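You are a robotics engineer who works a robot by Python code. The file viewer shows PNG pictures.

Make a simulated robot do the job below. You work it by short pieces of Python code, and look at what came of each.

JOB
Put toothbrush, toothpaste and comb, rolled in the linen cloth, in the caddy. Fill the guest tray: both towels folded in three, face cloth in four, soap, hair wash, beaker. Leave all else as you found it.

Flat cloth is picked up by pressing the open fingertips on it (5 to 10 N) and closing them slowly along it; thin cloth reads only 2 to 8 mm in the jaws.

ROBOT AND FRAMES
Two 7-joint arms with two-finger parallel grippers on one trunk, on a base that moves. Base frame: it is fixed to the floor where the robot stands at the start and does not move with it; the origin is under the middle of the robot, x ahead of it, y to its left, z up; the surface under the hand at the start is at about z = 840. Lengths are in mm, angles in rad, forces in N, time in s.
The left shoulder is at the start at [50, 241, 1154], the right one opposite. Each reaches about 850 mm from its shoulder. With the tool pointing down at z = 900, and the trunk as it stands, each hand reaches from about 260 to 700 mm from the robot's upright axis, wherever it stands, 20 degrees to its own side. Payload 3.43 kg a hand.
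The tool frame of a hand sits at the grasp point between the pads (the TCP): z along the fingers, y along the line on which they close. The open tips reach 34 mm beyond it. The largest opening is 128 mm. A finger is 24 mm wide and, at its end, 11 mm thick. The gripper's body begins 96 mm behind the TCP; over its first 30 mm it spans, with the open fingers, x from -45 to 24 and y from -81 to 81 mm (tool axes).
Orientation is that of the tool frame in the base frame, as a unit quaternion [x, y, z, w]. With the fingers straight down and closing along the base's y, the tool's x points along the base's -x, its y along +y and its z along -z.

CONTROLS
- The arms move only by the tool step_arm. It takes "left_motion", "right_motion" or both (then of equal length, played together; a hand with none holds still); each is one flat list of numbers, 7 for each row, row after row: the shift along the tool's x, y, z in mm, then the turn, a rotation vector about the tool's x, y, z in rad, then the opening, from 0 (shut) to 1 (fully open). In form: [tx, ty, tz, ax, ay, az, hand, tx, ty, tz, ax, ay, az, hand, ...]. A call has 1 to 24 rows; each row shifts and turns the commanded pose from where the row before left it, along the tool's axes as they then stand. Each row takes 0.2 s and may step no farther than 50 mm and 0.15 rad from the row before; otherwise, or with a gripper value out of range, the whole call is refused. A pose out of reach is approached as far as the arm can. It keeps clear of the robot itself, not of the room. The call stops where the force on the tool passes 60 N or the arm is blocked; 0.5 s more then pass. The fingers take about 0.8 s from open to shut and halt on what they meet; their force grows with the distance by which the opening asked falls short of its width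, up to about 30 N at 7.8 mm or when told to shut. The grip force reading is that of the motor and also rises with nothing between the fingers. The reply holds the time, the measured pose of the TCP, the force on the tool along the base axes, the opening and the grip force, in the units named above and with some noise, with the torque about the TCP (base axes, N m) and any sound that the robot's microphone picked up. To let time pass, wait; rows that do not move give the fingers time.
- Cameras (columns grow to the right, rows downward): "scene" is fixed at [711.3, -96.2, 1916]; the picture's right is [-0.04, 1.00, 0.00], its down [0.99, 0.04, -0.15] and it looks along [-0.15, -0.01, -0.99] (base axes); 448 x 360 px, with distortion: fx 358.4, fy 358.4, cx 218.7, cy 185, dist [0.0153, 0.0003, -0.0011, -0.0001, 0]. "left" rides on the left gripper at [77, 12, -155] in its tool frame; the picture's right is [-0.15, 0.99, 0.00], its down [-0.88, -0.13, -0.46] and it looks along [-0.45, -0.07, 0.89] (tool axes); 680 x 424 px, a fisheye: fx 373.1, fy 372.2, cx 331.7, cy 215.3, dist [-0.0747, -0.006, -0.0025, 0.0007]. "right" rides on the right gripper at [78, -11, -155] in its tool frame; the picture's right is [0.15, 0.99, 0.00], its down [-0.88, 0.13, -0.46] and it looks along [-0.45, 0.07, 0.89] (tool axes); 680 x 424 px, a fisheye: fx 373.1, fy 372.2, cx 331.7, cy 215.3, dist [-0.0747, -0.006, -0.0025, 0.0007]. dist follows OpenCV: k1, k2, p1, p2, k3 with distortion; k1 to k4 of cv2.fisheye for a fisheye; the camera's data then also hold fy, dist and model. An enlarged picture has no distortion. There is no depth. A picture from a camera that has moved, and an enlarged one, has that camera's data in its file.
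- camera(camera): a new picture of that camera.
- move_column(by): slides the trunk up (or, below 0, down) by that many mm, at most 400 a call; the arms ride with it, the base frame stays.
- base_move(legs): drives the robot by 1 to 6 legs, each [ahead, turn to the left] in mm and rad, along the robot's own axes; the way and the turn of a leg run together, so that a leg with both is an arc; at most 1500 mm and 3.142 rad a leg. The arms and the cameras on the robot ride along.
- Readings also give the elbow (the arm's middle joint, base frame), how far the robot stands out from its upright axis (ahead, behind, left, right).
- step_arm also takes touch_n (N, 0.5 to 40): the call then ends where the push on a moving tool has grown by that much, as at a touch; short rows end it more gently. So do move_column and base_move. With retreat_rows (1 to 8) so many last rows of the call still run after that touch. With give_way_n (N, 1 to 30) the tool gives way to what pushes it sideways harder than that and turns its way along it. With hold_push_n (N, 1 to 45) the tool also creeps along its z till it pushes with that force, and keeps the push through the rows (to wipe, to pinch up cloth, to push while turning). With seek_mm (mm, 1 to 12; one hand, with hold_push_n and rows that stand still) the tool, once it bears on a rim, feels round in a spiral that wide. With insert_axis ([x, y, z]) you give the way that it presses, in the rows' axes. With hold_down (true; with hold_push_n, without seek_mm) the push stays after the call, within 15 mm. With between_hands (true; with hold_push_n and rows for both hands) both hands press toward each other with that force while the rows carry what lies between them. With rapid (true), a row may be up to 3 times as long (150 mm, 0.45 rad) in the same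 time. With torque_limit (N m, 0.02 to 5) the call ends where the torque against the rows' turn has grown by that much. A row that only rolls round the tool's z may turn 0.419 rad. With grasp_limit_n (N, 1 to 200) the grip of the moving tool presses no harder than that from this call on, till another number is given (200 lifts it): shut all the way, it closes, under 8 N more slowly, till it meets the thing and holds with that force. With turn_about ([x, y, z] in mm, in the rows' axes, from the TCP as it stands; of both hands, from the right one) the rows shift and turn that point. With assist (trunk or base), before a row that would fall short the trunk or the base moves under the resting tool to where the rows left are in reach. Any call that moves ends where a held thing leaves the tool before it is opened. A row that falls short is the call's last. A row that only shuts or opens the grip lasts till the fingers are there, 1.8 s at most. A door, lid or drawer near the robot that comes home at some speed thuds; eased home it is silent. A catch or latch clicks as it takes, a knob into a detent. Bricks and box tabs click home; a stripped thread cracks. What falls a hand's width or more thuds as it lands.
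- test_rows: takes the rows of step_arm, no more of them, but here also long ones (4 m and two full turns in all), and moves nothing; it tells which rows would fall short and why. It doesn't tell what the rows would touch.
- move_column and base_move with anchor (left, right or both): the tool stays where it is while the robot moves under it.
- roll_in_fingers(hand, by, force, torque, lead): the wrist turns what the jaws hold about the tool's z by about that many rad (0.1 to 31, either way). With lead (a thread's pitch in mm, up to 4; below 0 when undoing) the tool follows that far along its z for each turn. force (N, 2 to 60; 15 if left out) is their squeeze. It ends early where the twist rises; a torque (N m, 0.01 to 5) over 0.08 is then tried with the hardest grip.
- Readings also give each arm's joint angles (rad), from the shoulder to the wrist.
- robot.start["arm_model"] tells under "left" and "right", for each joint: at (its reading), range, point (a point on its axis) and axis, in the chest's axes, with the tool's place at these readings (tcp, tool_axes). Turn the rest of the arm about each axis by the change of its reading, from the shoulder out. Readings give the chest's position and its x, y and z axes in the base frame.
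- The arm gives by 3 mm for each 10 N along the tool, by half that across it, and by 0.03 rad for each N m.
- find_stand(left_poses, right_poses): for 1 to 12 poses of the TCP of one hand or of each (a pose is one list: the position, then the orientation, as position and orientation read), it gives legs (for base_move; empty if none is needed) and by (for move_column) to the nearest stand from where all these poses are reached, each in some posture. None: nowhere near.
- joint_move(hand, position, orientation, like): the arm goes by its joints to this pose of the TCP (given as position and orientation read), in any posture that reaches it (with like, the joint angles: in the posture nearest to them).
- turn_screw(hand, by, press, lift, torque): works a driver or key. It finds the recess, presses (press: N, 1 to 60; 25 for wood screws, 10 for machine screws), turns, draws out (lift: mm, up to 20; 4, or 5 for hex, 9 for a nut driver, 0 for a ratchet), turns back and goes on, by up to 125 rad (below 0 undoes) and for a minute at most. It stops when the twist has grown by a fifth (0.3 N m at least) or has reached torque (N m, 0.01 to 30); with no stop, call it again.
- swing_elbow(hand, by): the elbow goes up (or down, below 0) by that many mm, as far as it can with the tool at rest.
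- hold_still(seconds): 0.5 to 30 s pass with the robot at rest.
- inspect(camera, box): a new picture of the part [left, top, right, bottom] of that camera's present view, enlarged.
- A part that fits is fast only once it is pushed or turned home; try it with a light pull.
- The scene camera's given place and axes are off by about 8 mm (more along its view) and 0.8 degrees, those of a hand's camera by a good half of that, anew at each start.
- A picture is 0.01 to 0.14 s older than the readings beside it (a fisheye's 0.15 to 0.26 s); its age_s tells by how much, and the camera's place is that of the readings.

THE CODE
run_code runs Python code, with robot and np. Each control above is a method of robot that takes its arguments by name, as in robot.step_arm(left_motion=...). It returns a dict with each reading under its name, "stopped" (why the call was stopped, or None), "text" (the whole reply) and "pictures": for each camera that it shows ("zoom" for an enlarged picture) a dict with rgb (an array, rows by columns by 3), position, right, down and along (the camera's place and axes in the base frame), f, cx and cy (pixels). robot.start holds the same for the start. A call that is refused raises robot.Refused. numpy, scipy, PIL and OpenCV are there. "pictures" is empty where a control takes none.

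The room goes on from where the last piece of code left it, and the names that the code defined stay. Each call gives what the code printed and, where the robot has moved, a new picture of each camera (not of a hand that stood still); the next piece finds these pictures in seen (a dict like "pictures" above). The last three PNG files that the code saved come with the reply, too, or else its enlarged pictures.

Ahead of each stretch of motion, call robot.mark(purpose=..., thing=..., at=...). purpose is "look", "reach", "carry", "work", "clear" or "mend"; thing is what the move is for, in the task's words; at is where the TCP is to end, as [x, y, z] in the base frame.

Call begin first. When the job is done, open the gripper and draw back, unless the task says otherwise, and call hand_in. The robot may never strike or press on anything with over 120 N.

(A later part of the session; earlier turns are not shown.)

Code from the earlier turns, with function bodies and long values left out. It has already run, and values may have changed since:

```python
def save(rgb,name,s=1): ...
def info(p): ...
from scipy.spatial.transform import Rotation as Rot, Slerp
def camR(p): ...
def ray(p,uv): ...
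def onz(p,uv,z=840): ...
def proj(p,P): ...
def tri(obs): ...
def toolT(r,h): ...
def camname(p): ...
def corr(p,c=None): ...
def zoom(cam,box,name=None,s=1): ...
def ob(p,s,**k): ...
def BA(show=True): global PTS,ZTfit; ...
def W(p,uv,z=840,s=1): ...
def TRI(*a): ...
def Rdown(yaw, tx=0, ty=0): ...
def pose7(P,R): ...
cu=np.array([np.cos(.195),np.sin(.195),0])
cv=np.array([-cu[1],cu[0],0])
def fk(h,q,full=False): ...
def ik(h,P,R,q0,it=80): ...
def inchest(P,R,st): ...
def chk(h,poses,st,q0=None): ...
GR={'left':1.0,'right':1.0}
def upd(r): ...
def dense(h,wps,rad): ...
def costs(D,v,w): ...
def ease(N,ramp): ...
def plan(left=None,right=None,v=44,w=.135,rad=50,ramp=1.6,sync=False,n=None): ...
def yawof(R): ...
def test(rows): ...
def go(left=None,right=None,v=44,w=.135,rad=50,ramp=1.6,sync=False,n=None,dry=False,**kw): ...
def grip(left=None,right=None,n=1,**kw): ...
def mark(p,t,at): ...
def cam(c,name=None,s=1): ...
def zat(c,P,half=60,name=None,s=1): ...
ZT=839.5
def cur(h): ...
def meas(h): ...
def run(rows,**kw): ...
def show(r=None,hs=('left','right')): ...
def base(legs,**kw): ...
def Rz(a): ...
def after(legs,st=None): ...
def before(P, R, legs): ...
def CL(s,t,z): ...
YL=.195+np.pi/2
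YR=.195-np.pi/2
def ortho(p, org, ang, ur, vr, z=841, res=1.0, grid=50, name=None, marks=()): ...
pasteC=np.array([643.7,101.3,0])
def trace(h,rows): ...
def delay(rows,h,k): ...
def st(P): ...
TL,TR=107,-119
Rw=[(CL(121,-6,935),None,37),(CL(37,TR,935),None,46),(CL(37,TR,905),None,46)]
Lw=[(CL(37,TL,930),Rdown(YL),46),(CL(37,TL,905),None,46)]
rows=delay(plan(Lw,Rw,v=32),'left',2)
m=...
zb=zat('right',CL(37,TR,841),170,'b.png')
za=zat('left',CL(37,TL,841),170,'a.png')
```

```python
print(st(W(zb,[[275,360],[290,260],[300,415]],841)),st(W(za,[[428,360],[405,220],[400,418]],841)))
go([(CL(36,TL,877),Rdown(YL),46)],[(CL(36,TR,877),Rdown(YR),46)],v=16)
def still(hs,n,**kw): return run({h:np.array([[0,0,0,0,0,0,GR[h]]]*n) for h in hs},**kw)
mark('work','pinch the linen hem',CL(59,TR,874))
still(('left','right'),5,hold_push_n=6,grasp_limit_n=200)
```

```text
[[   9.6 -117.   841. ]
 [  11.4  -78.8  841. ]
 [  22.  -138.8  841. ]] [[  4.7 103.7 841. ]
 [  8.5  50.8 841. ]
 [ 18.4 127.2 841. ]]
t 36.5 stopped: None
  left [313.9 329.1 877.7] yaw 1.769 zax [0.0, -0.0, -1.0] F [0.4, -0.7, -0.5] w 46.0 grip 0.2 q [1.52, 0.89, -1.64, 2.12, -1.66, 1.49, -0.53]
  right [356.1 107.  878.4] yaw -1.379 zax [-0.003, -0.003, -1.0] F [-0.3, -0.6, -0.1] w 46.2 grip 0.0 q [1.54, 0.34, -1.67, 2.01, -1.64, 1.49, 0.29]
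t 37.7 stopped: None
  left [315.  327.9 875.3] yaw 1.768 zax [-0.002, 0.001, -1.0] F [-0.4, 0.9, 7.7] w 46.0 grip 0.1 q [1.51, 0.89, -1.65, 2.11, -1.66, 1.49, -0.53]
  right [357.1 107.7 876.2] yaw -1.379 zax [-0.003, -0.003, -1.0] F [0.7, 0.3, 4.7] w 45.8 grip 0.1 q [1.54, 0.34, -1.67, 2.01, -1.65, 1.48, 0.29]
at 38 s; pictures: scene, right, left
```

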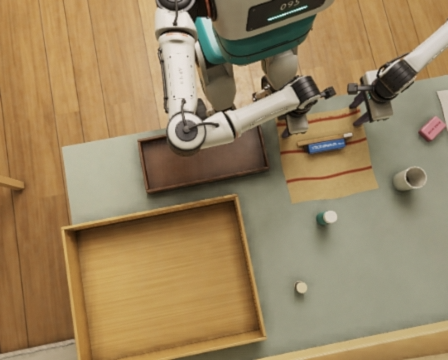

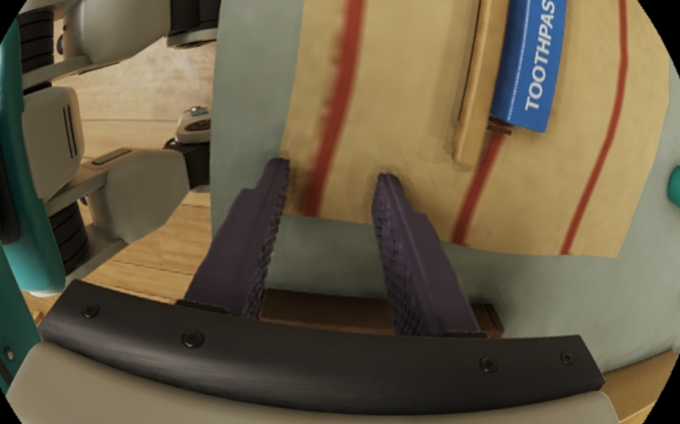

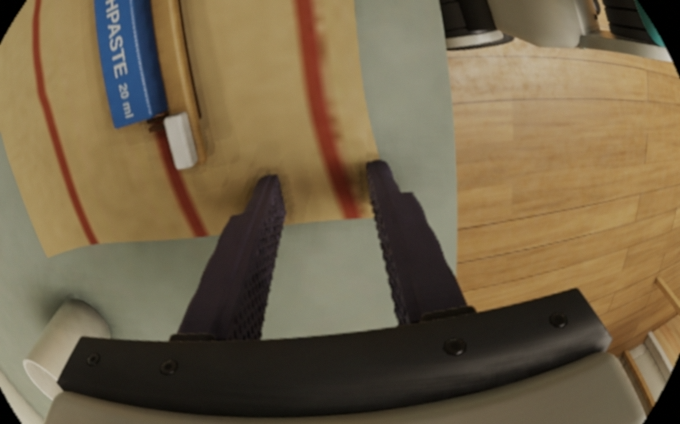

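```python
def pinch(shift,n=11,push=6,tail=3):
    rows={}
    for h,d in shift.items():
        P,R=cur(h); s=R.T@np.array(d,float); s[2]=0; g=np.linspace(GR[h],0,n+1)[1:]
        r=np.zeros((n+tail,7)); r[:n,6]=g; r[1:n+1,:3]=s/n; rows[h]=r
    return run(rows,hold_push_n=push)
pinch({'left':cu*20,'right':cu*20})
zb=zat('right',CL(56,TR,851),130,'b.png'); za=zat('left',CL(56,TL,851),130,'a.png'); zs=zoom('scene',[255,75,415,215],'c.png',2)
```

```text
t 41.1 stopped: None
  left [332.9 332.  874.7] yaw 1.761 zax [-0.002, 0.004, -1.0] F [-1.8, -1.3, 6.0] w 2.2 grip 8.1 q [1.51, 0.85, -1.64, 2.04, -1.66, 1.49, -0.57]
  right [375.6 111.5 873.9] yaw -1.371 zax [-0.003, -0.0, -1.0] F [-0.9, -0.1, 6.9] w 2.2 grip 10.0 q [1.54, 0.35, -1.67, 1.95, -1.64, 1.48, 0.22]
at 41 s; pictures: scene, right, left, b.png, a.png, c.png
```

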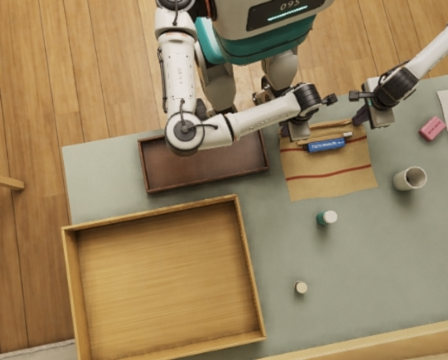

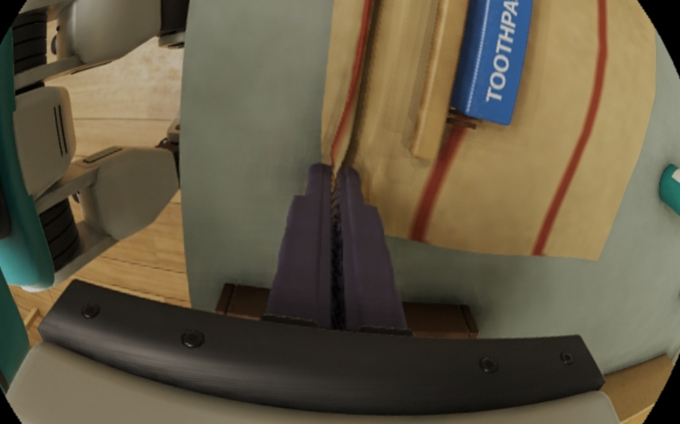

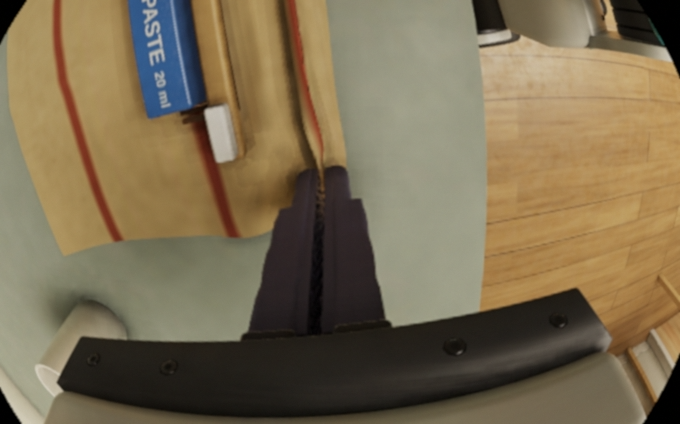

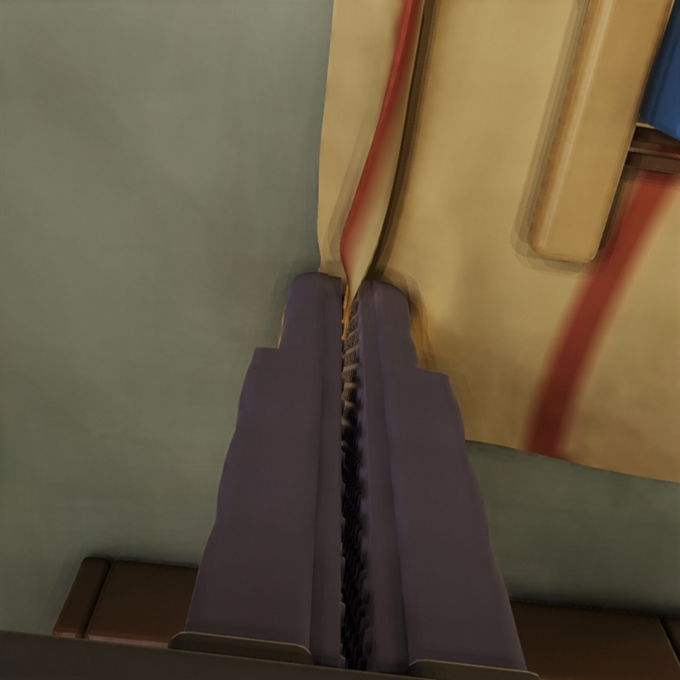

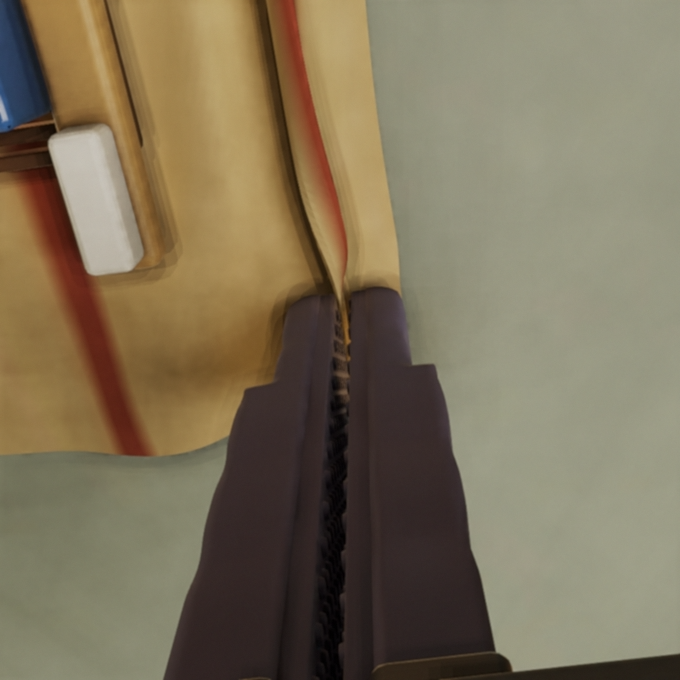

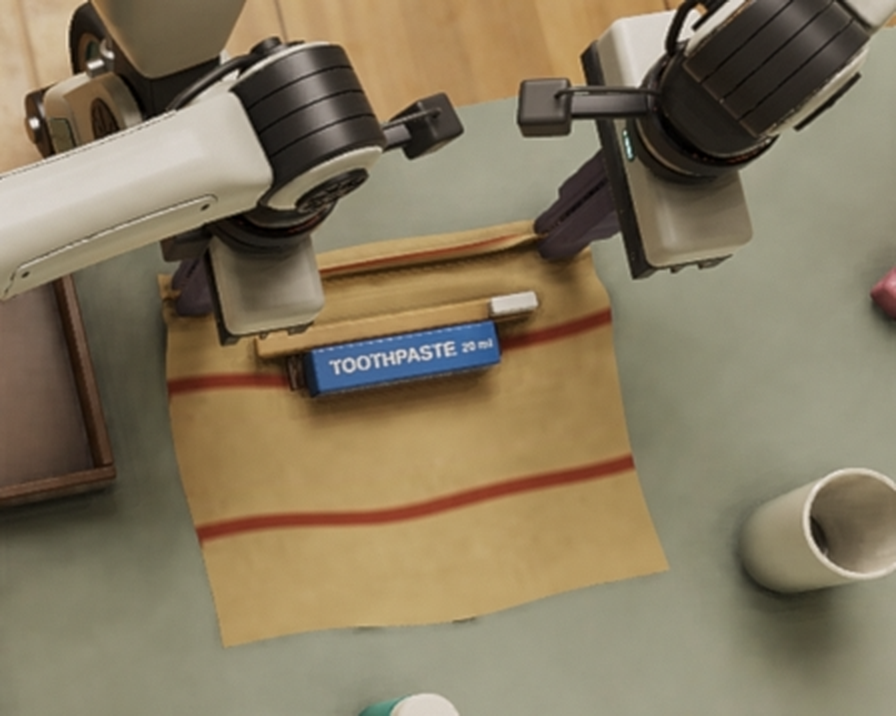

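```python
def tilt(R,axis,a): return Rot.from_rotvec(np.array(axis)*a).as_matrix()@R
def tip(F,R): return (np.array(F,float)-34*R[:,2],R)
def both(path,TL,TR,g=None):
    L=[];Rr=[]
    for w in path:
        s,hh,th=w[:3]; gg=w[3] if len(w)>3 else g
        L.append(tip(CL(s,TL,ZT+hh),tilt(Rdown(YL),cv,th))+(gg,)); Rr.append(tip(CL(s,TR,ZT+hh),tilt(Rdown(YR),cv,th))+(gg,))
    return L,Rr
L,Rr=both([(60,20,.05),(78,37,.3),(108,40,.6)],TL,TR)
go(L,Rr,v=12,w=.08,sync=True,rad=12,dry=True)
mark('work','roll the linen over the things',L[-1][0])
go(L,Rr,v=12,w=.08,sync=True,rad=12)
zb=zat('right',CL(110,-60,865),170,'b.png'); za=zat('left',CL(110,50,865),170,'a.png'); zs=zoom('scene',[255,75,415,215],'c.png',2)
```

```text
test: 11 every row is in reach
t 43.8 stopped: None
  left [402.2 344.8 906. ] yaw 1.761 zax [-0.552, -0.11, -0.827] F [0.5, -0.9, 0.0] w 2.1 grip 7.3 q [1.59, 0.31, -1.81, 0.97, -1.15, 1.92, -1.09]
  right [448.1 123.  907.4] yaw -1.376 zax [-0.55, -0.11, -0.828] F [0.1, 1.1, -0.5] w 2.2 grip 10.5 q [1.45, 0.23, -1.53, 1.13, -1.15, 1.8, -0.43]
at 44 s; pictures: scene, right, left, b.png, a.png, c.png
```

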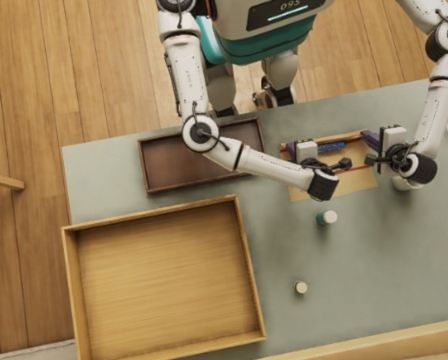

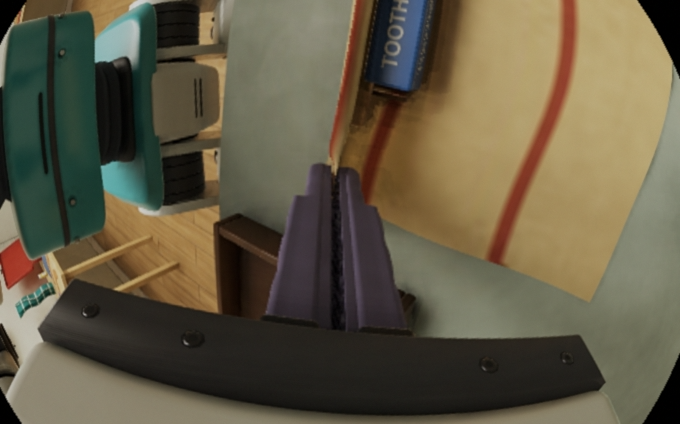

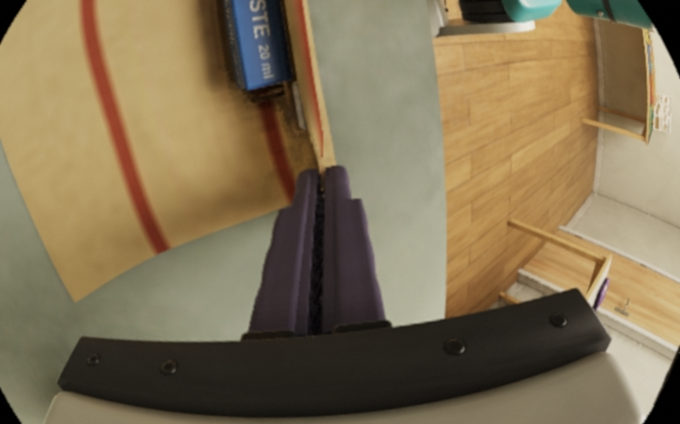

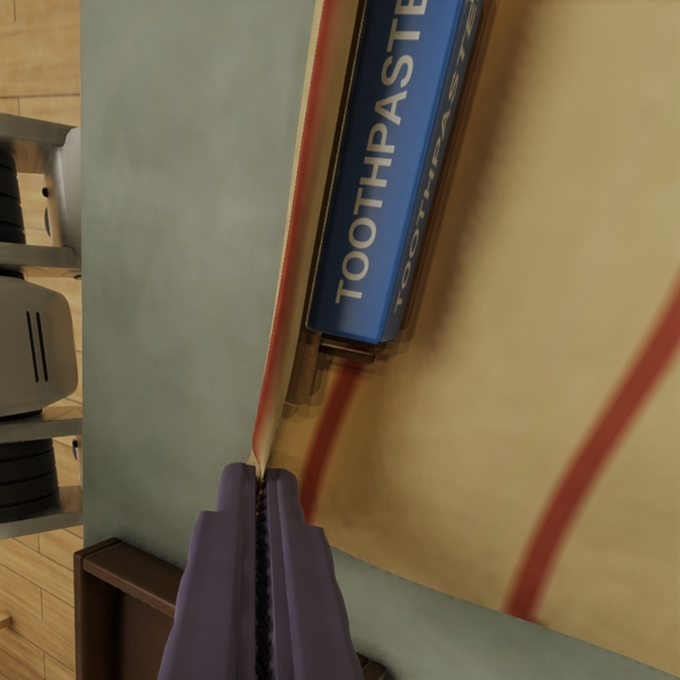

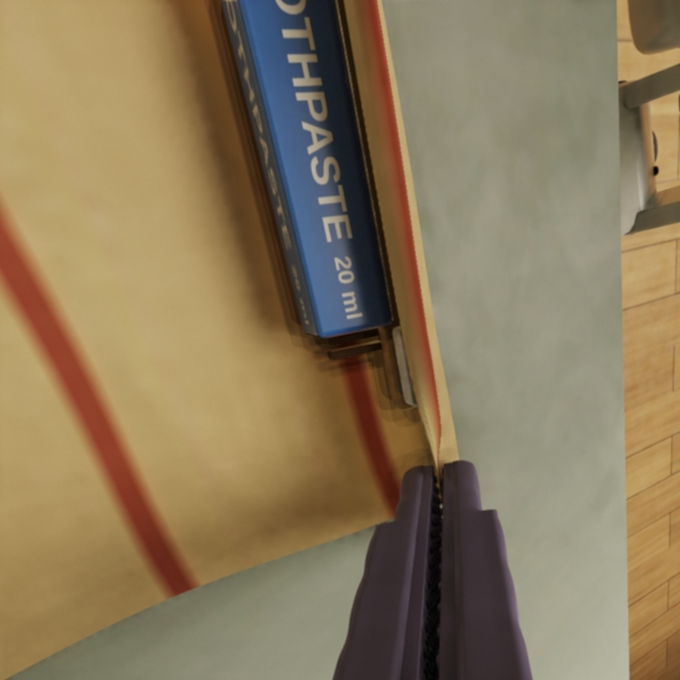

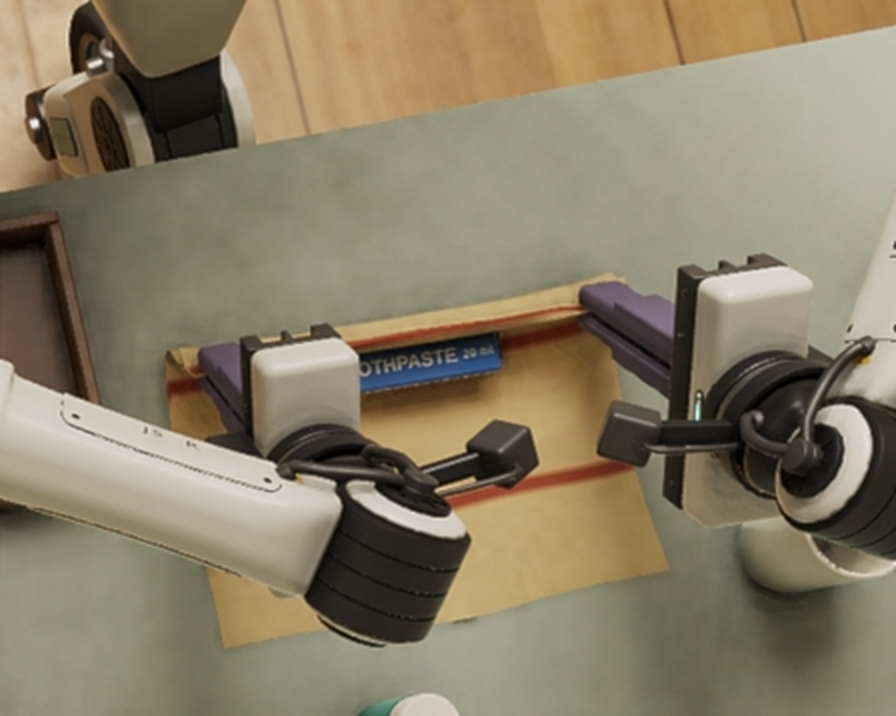

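```python
L,Rr=both([(120,37,.78)],TL,TR)
go(L,Rr,v=8,w=.07,sync=True,dry=True)
go(L,Rr,v=8,w=.07,sync=True)
zb=zat('right',CL(110,-60,865),170,'b.png'); za=zat('left',CL(110,50,865),170,'a.png'); zs=zoom('scene',[255,75,415,215],'c.png',2)
```

```text
test: 5 left hand would fall short: row 5 (row 5: joint 3, 6 at its end (1 is at the shoulder); short by 4.0 mm and 0.017 rad; no clear posture reaches the last pose from here; it does with the base 100.0 mm ahead and 0.0 to the left; it does with the tool turned by [0.052, -0.262, 0.0] rad about the base axes; with assist the robot looks for a place from which the rows are in reach)
t 45.2 stopped: None
  left [417.7 347.2 899.7] yaw 1.759 zax [-0.676, -0.13, -0.725] F [0.6, -0.8, -0.4] w 2.1 grip 8.2 q [1.62, -0.04, -2.56, 0.44, -0.54, 2.01, -1.47]
  right [463.2 124.4 900.7] yaw -1.377 zax [-0.69, -0.137, -0.711] F [-0.3, 0.2, -0.1] w 2.2 grip 10.1 q [1.41, 0.08, -1.53, 0.74, -1.09, 1.98, -0.63]
  | left hand out of reach, approached as far as the arm can: row 5 (row 5: joint 3, 6 at its end (1 is at the shoulder); short by 3.0 mm and 0.017 rad)
at 45 s; pictures: scene, right, left, b.png, a.png, c.png
```

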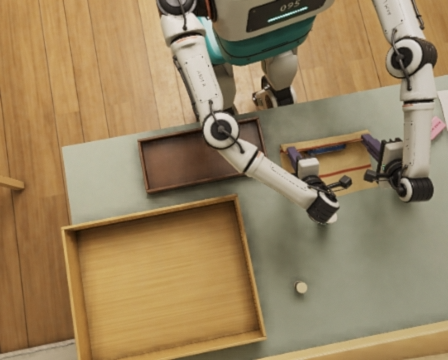

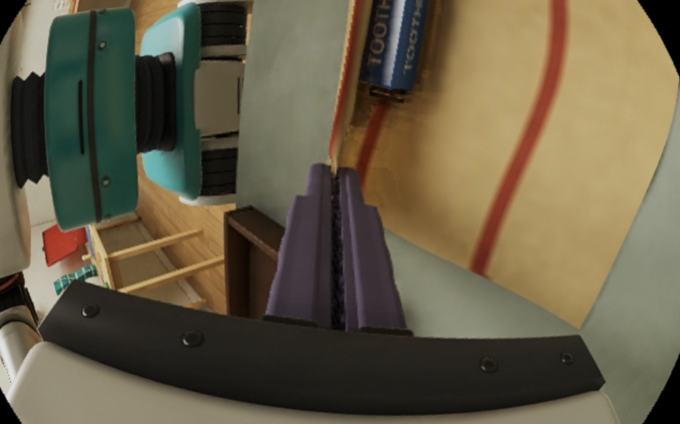

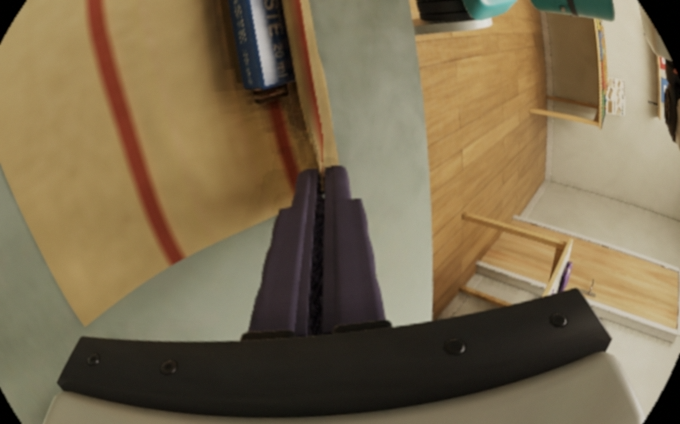

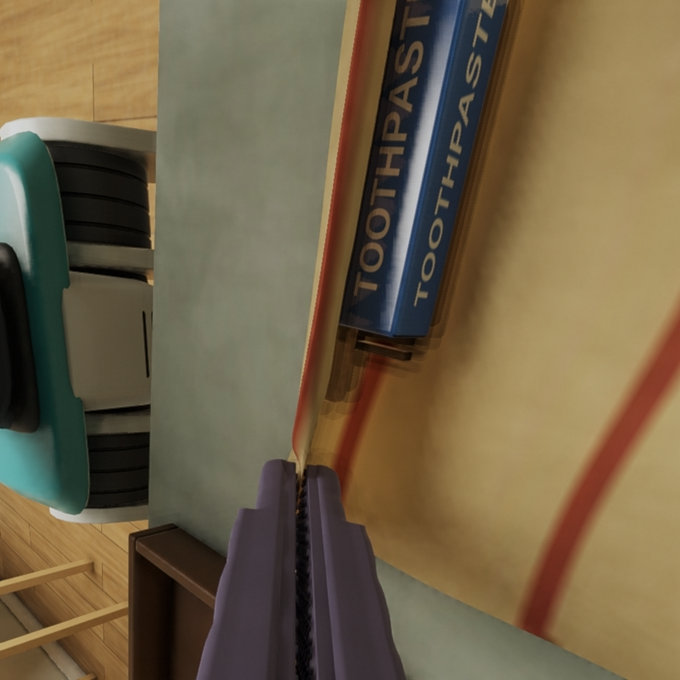

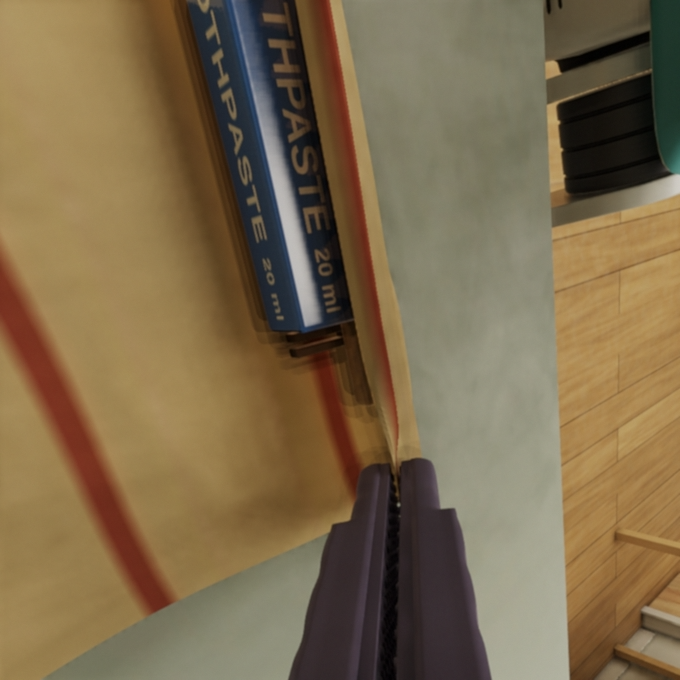

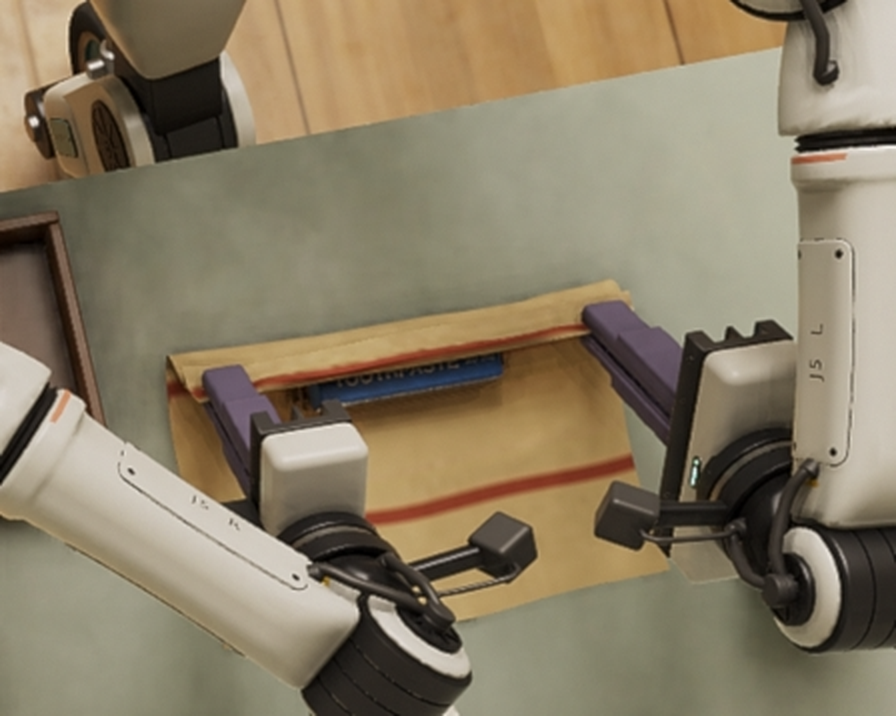

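```python
def ok(rows):
    t=test(rows)['text']; return t.startswith('every row')
def go(left=None,right=None,v=44,w=.135,rad=50,ramp=1.6,sync=False,n=None,dry=False,check=True,**kw):
    rows=plan(left,right,v,w,rad,ramp,sync,n)
    if dry: return test(rows)
    if check:
        import io,contextlib
        b=io.StringIO()
        with contextlib.redirect_stdout(b): good=ok(rows)
        if not good: print(b.getvalue()); raise Exception('not in reach')
    return run(rows,**kw)
mark('clear','linen hem',cur('left')[0])
grip(22,22,n=2)
zb=zat('right',CL(110,-60,865),170,'b.png'); za=zat('left',CL(110,50,865),170,'a.png'); zs=zoom('scene',[265,105,385,205],'c.png',2)
```

```text
t 46.2 stopped: None
  left [417.1 348.8 899.4] yaw 1.759 zax [-0.675, -0.131, -0.726] F [0.2, -0.1, 0.1] w 22.2 grip 0.0 q [1.62, -0.04, -2.56, 0.44, -0.54, 2.02, -1.47]
  right [463.3 124.3 900.7] yaw -1.377 zax [-0.69, -0.137, -0.711] F [-0.2, 0.6, -0.6] w 22.3 grip 0.1 q [1.41, 0.08, -1.53, 0.74, -1.09, 1.98, -0.62]
at 46 s; pictures: scene, right, left, b.png, a.png, c.png
```

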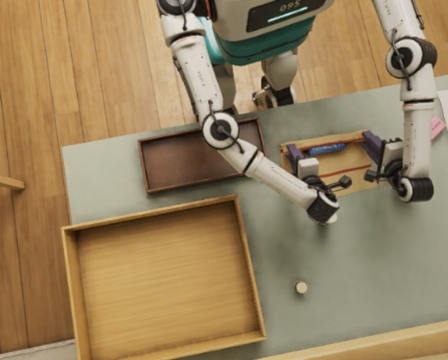

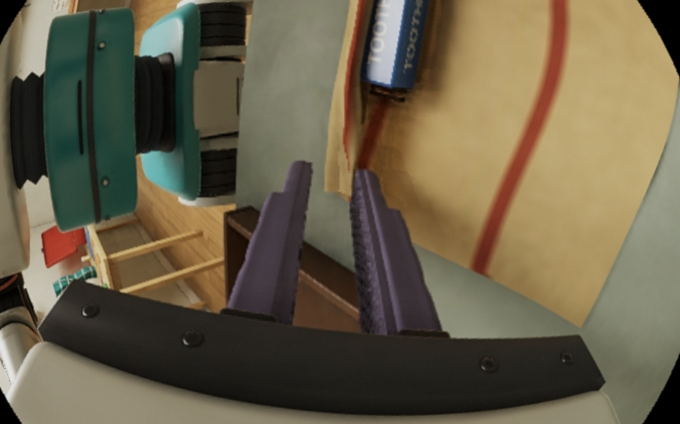

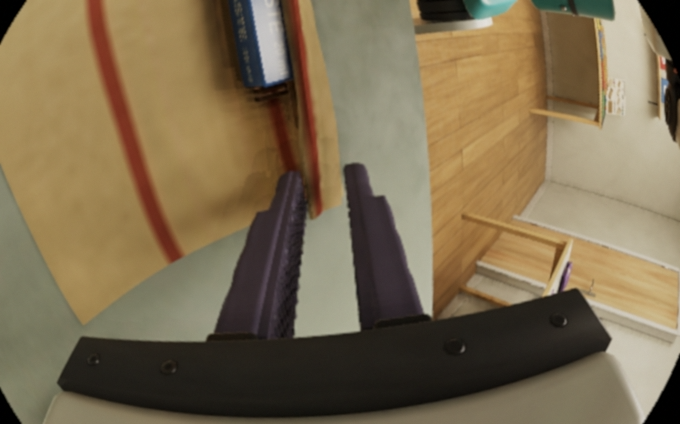

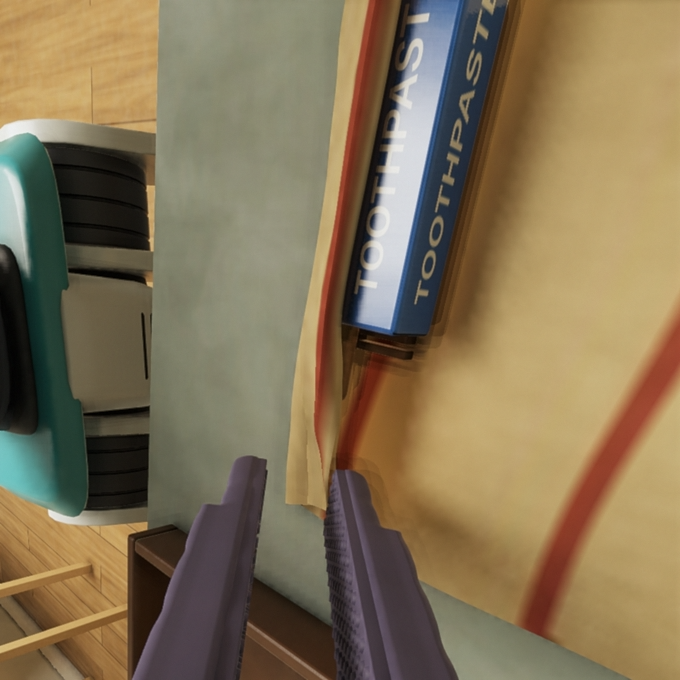

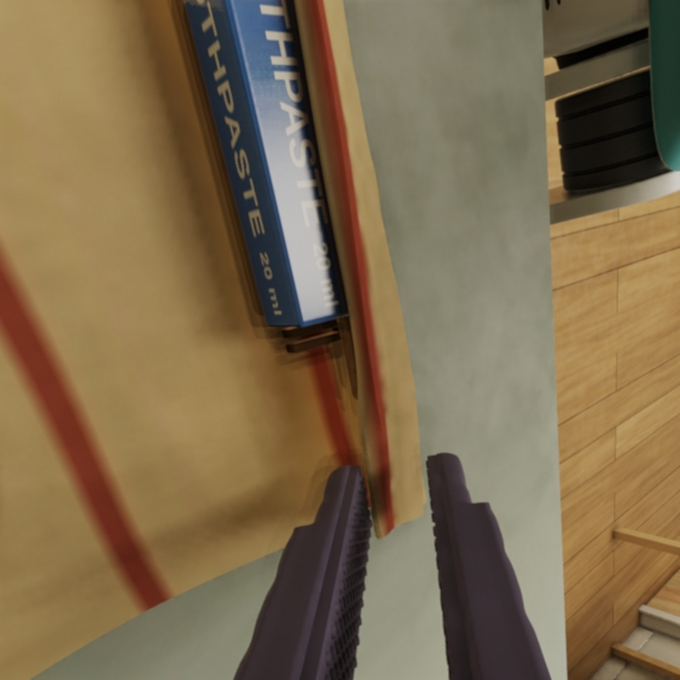

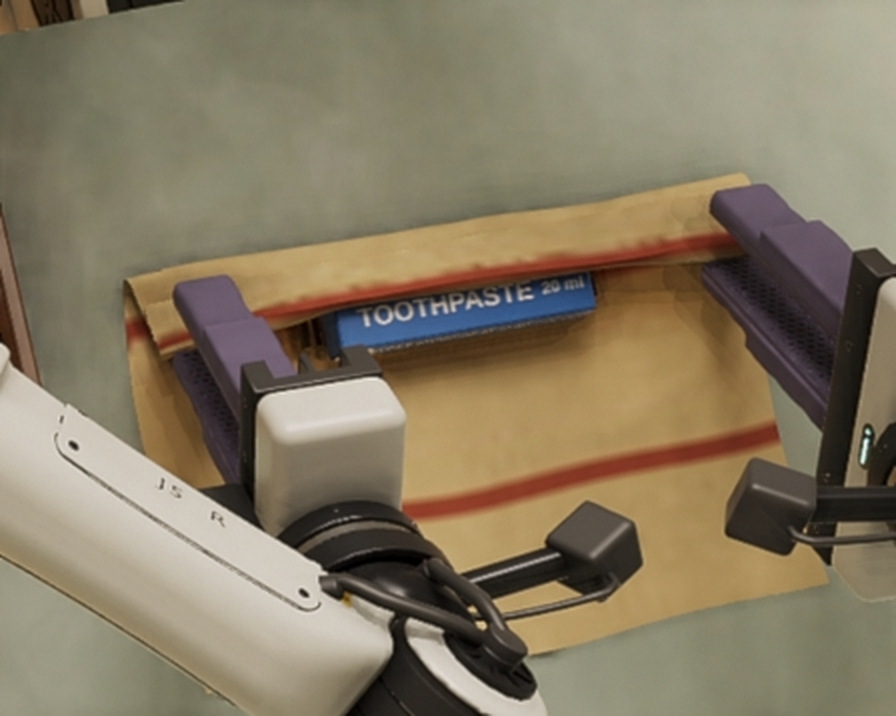

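```python
def tool(h,P): 
    p,R=meas(h); return (np.array(P)-p)@R
for n,h,a,b in [('crest R','right',(zb,(322,517),1),(zs,(160,358),2)),('hem R','right',(zb,(286,503),1),(zs,(140,313),2)),('hem L','left',(za,(424,517),1),(zs,(745,174),2))]:
    X,e=TRI(a,b); print(n,st(X),e,tool(h,X))
zl=zoom('left',[280,120,380,240],'a.png'); zr=zoom('right',[290,110,390,230],'b.png'); zs2=zoom('scene',[272,132,312,164],'c.png',1.5)
```

```text
crest R [[ 125.1 -133.3  859.1]] [4.2, 4.2] [-11.5  16.2  42.5]
hem R [[ 104.  -137.1  856.9]] [4.4, 4.4] [-15.3   2.8  58.8]
hem L [[ 89.3 131.3 855.6]] [1.9, 1.9] [-23.8   7.9  67.8]
at 46 s; pictures: a.png, b.png, c.png
```

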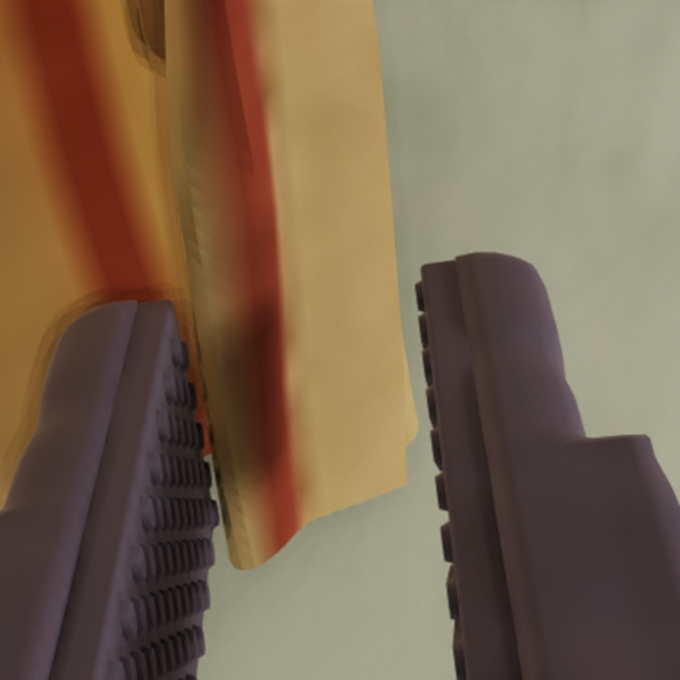

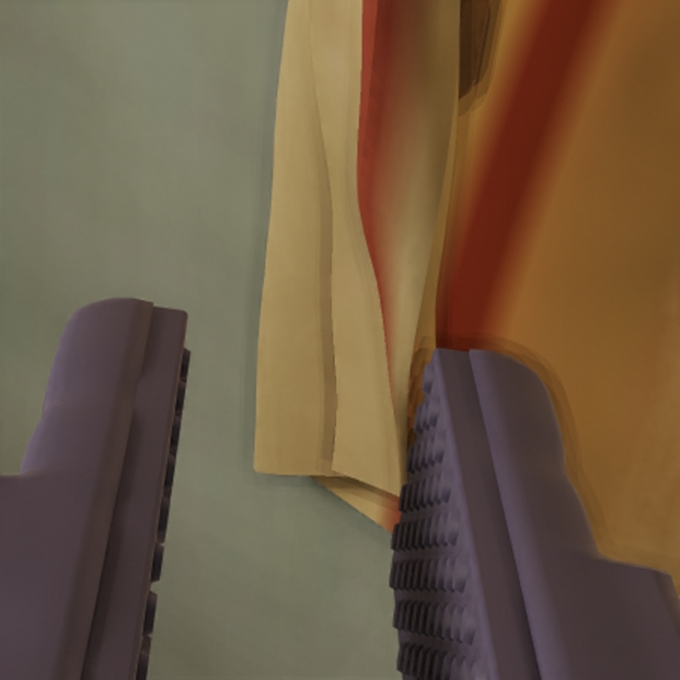

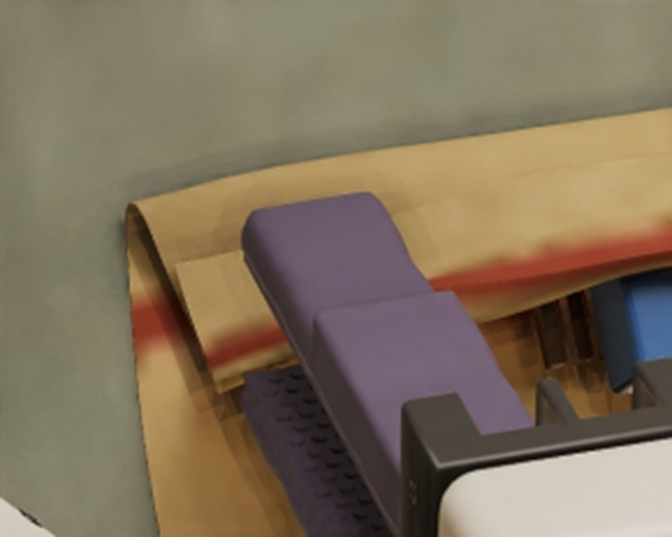

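```python
def edgepath(path,TL,TR,side=+1):
    # path of one pad's tip edge (side +1: far finger, -1: near finger): s,h,tilt,opening
    o=[]
    for s,hh,th,g in path:
        o.append((s-side*g/2*np.cos(th),hh+side*g/2*np.sin(th),th,g))
    return both(o,TL,TR)
L,Rr=edgepath([(137,19,.62,32),(131,10,.6,36),(105,10,.6,36)],TL,TR)
mark('mend','linen hem',L[-1][0])
go(L,Rr,v=9,w=.08,sync=True,rad=6)
zl=zoom('left',[250,100,410,260],'a.png'); zr=zoom('right',[260,100,420,260],'b.png'); zs=zoom('scene',[265,105,385,205],'c.png',2)
```

```text
t 48.4 stopped: None
  left [386.1 343.5 888.7] yaw 1.767 zax [-0.555, -0.11, -0.824] F [-0.2, 0.2, -0.7] w 35.0 grip 0.0 q [1.79, 0.26, -2.28, 1.09, -0.79, 1.67, -1.17]
  right [430.1 120.7 887. ] yaw -1.371 zax [-0.556, -0.11, -0.824] F [-0.3, 0.5, -0.8] w 34.9 grip 0.0 q [1.41, 0.25, -1.54, 1.2, -1.16, 1.75, -0.4]
at 48 s; pictures: scene, right, left, a.png, b.png, c.png
```

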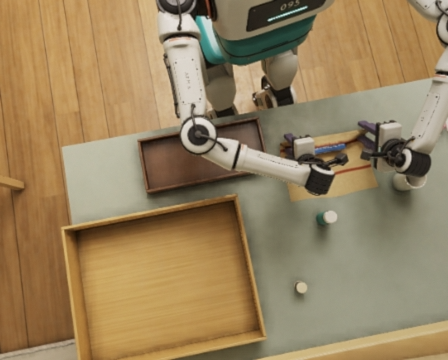

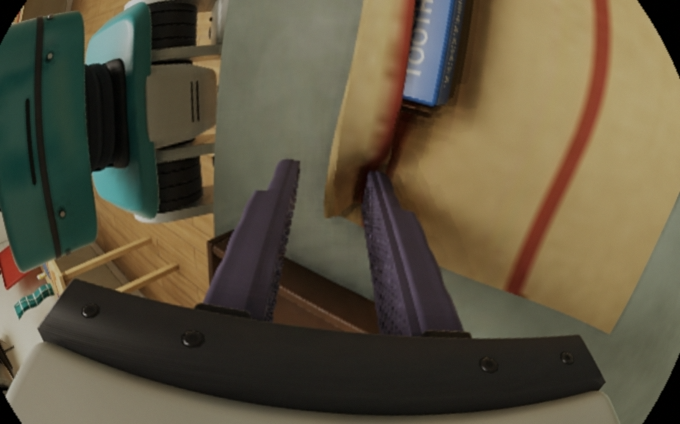

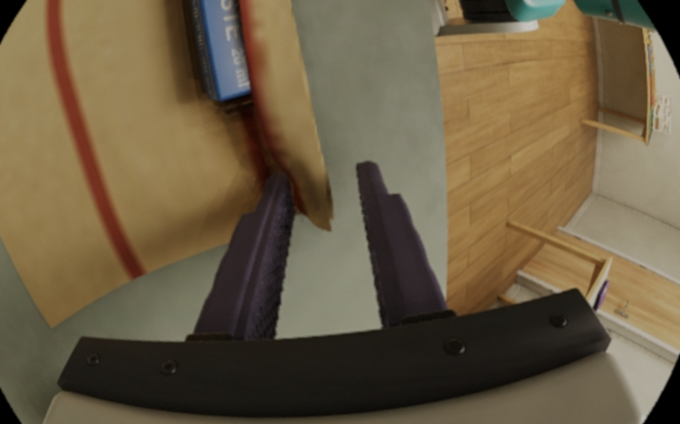

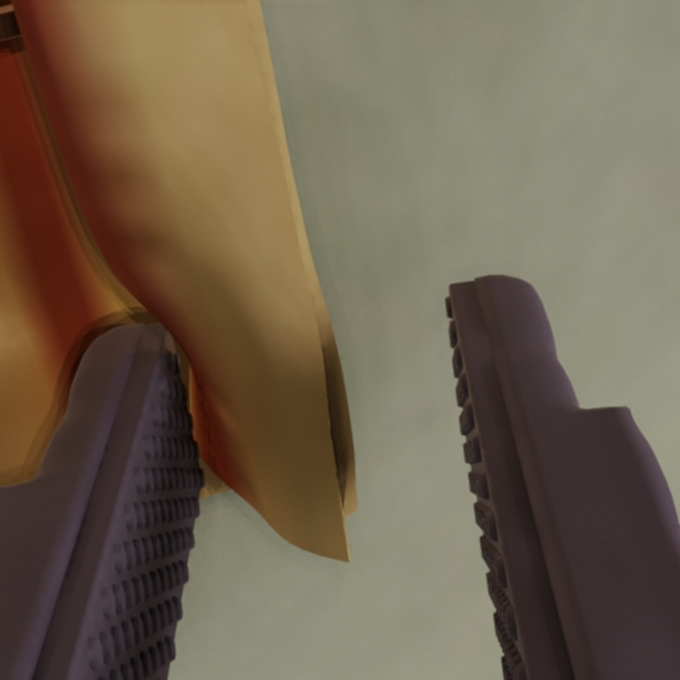

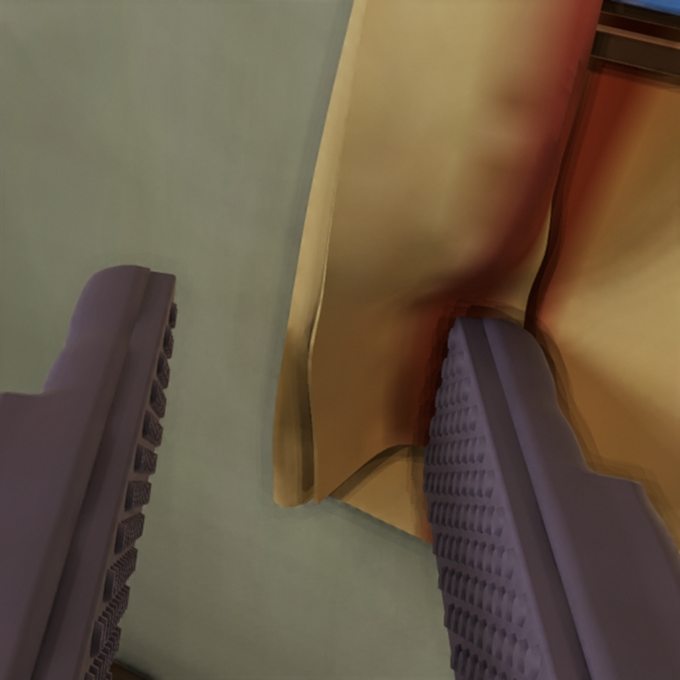

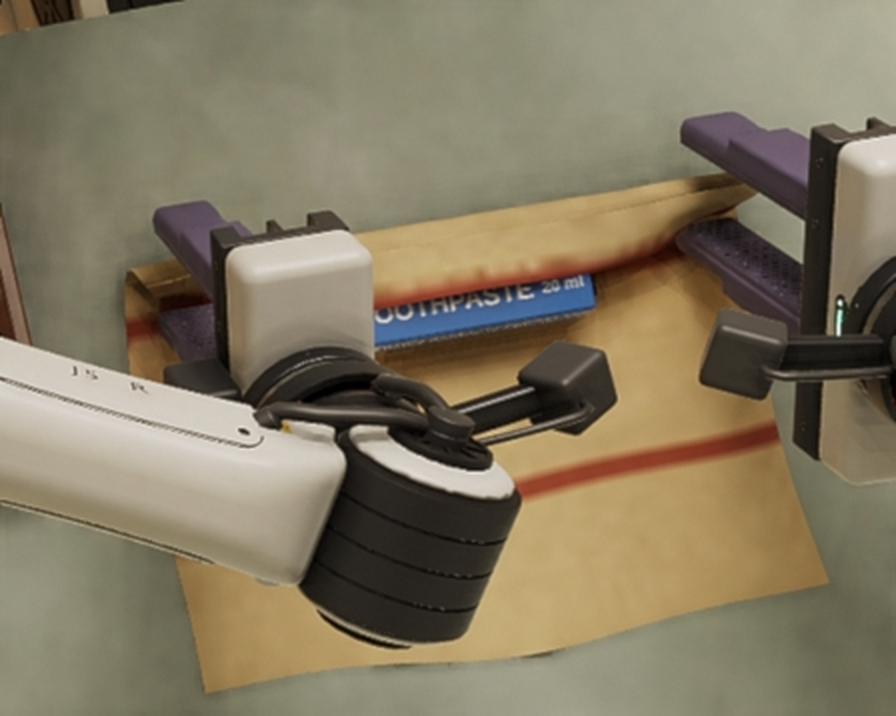

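```python
zs2=zoom('scene',[272,128,312,160],'a.png',2); zs3=zoom('scene',[342,114,382,146],'b.png',2)
zx=zat('left',CL(100,-125,855),60); zy=zat('right',CL(100,120,855),60); save(np.hstack([zx['rgb'],zy['rgb']]),'c.png')
```

```text
Traceback (most recent call last):
  File "code36", line 2, in <module>
    zx=zat('left',CL(100,-125,855),60); zy=zat('right',CL(100,120,855),60); save(np.hstack([zx['rgb'],zy['rgb']]),'c.png')
  File "code14", line 90, in zat
    return zoom(c,b,name,s)
  File "code11", line 17, in zoom
    r=robot.inspect(camera=cam,box=[int(b) for b in box]); p=r['pictures']['zoom']; p['cam']=cam
Refused: -100 is not a number from 0 to 424
at 48 s; pictures: a.png, b.png
```

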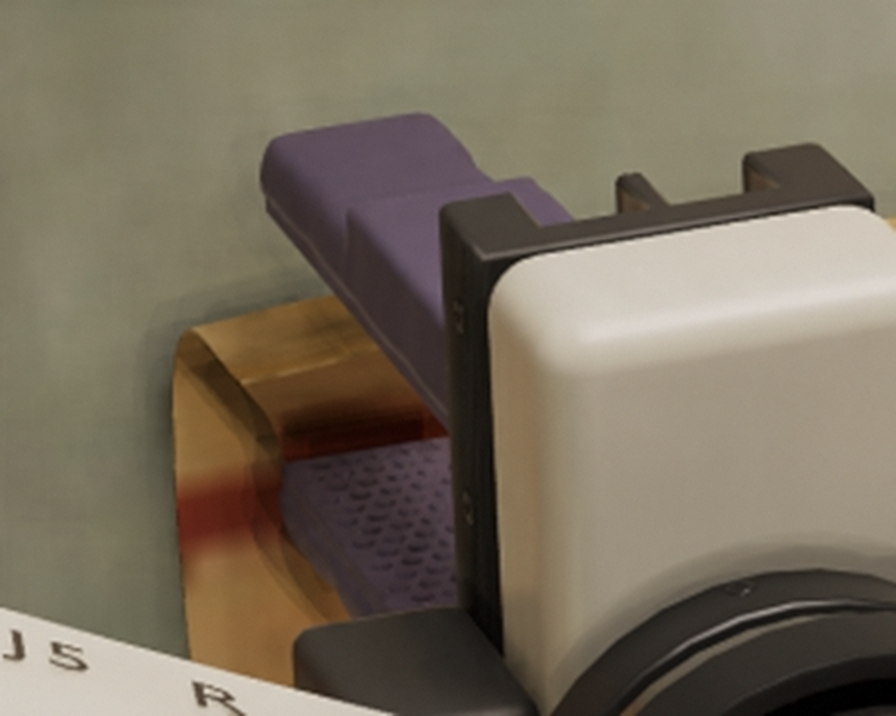

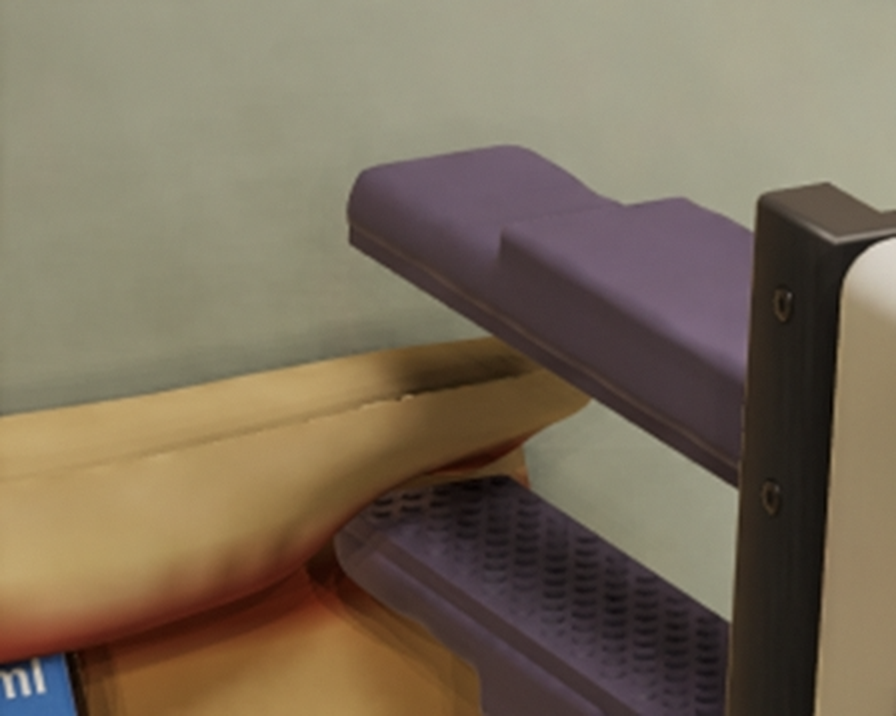

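```python
P,R=meas('right'); fr=P+R@[-12,-18.5,33.3]; P,R=meas('left'); fl=P+R@[12,18.5,33.3]
oR=np.array([267,211])-((proj(corr(zs2),fr)[0]+.5)*2-.5); oL=np.array([350,246])-((proj(corr(zs3),fl)[0]+.5)*2-.5); print(oR,oL)
for n,h,a,b in [('hem R','right',(zr,(316,500),1),(zs2,np.array((240,381))-oR,2)),('fold R','right',(zr,(277,500),1),(zs2,np.array((188,330))-oR,2)),('crest R','right',(zr,(418,445),1),(zs2,np.array((283,458))-oR,2)),
  ('hem L','left',(zl,(349,561),1),(zs3,np.array((592,385))-oL,2)),('hem L2','left',(zl,(318,330),1),(zs3,np.array((330,413))-oL,2))]:
    X,e=TRI(a,b); print(n,st(X)-[0,0,ZT],e,tool(h,X))
for h,p,pts in(('right',zr,[(316,500),(277,500),(310,380),(330,200)]),('left',zl,[(349,561),(356,513),(325,400),(290,170)])):
    q=corr(p)
    for uv in pts:
        d=ray(q,[uv])[0]; print(h,uv,[ (st(q['position']+d*k)[0]-[0,0,ZT]).round(0).tolist() for k in (195,205,215,225)])
```

```text
[7.7 6.3] [ 9.8 -4.5]
hem R [[  95.4 -135.8   16.5]] [0.0, 0.0] [-16.9   5.3  33.9]
fold R [[  86.5 -140.7   12.6]] [0.3, 0.3] [-21.8   0.2  42.2]
crest R [[ 103.2 -128.7    3.3]] [0.8, 0.8] [-9.8 19.3 40.3]
hem L [[104.2 117.5  47.7]] [0.7, 0.7] [-9.3  4.   4.6]
hem L2 [[99.7 88.9 39.4]] [3.5, 3.5] [19.3  3.1 14. ]
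right (316, 500) [[100.0, -132.0, 24.0], [95.0, -136.0, 16.0], [91.0, -141.0, 8.0], [86.0, -145.0, 1.0]]
right (277, 500) [[95.0, -132.0, 27.0], [91.0, -137.0, 19.0], [86.0, -141.0, 12.0], [82.0, -146.0, 4.0]]
right (310, 380) [[93.0, -118.0, 20.0], [89.0, -121.0, 12.0], [84.0, -125.0, 4.0], [79.0, -129.0, -4.0]]
right (330, 200) [[88.0, -96.0, 14.0], [83.0, -98.0, 6.0], [78.0, -101.0, -2.0], [73.0, -104.0, -10.0]]
left (349, 561) [[96.0, 127.0, 34.0], [92.0, 132.0, 26.0], [87.0, 137.0, 19.0], [83.0, 142.0, 11.0]]
left (356, 513) [[93.0, 122.0, 32.0], [89.0, 127.0, 25.0], [84.0, 131.0, 17.0], [79.0, 136.0, 10.0]]
left (325, 400) [[91.0, 108.0, 26.0], [87.0, 112.0, 18.0], [82.0, 116.0, 10.0], [77.0, 120.0, 2.0]]
left (290, 170) [[86.0, 80.0, 18.0], [81.0, 83.0, 9.0], [76.0, 85.0, 1.0], [71.0, 88.0, -7.0]]
at 48 s; pictures: none, as the robot has not moved
```

```python
L,_=edgepath([(100,10,.6,36)],TL,TR); _,Rr=edgepath([(97,9.5,.6,36)],TL,TR)
go(L,Rr,v=3,w=.08)
def look3():
    global zl,zr,zs2,zs3
    zl=zoom('left',[250,100,410,260],'a.png'); zr=zoom('right',[260,100,420,260],'b.png')
    zs2=zoom('scene',[272,124,312,156]); zs3=zoom('scene',[342,110,382,142]); save(np.hstack([zs2['rgb'],zs3['rgb']]),'c.png',1.5)
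look3()
```

```text
t 49.6 stopped: None
  left [379.2 342.1 887.8] yaw 1.767 zax [-0.555, -0.11, -0.824] F [-0.8, 0.2, -1.0] w 35.0 grip 0.1 q [1.77, 0.3, -2.22, 1.13, -0.84, 1.69, -1.13]
  right [422.5 120.2 885.5] yaw -1.371 zax [-0.556, -0.11, -0.824] F [0.2, 0.2, 2.0] w 35.3 grip 0.1 q [1.41, 0.26, -1.54, 1.24, -1.16, 1.74, -0.37]
at 50 s; pictures: scene, right, left, a.png, b.png, c.png
```

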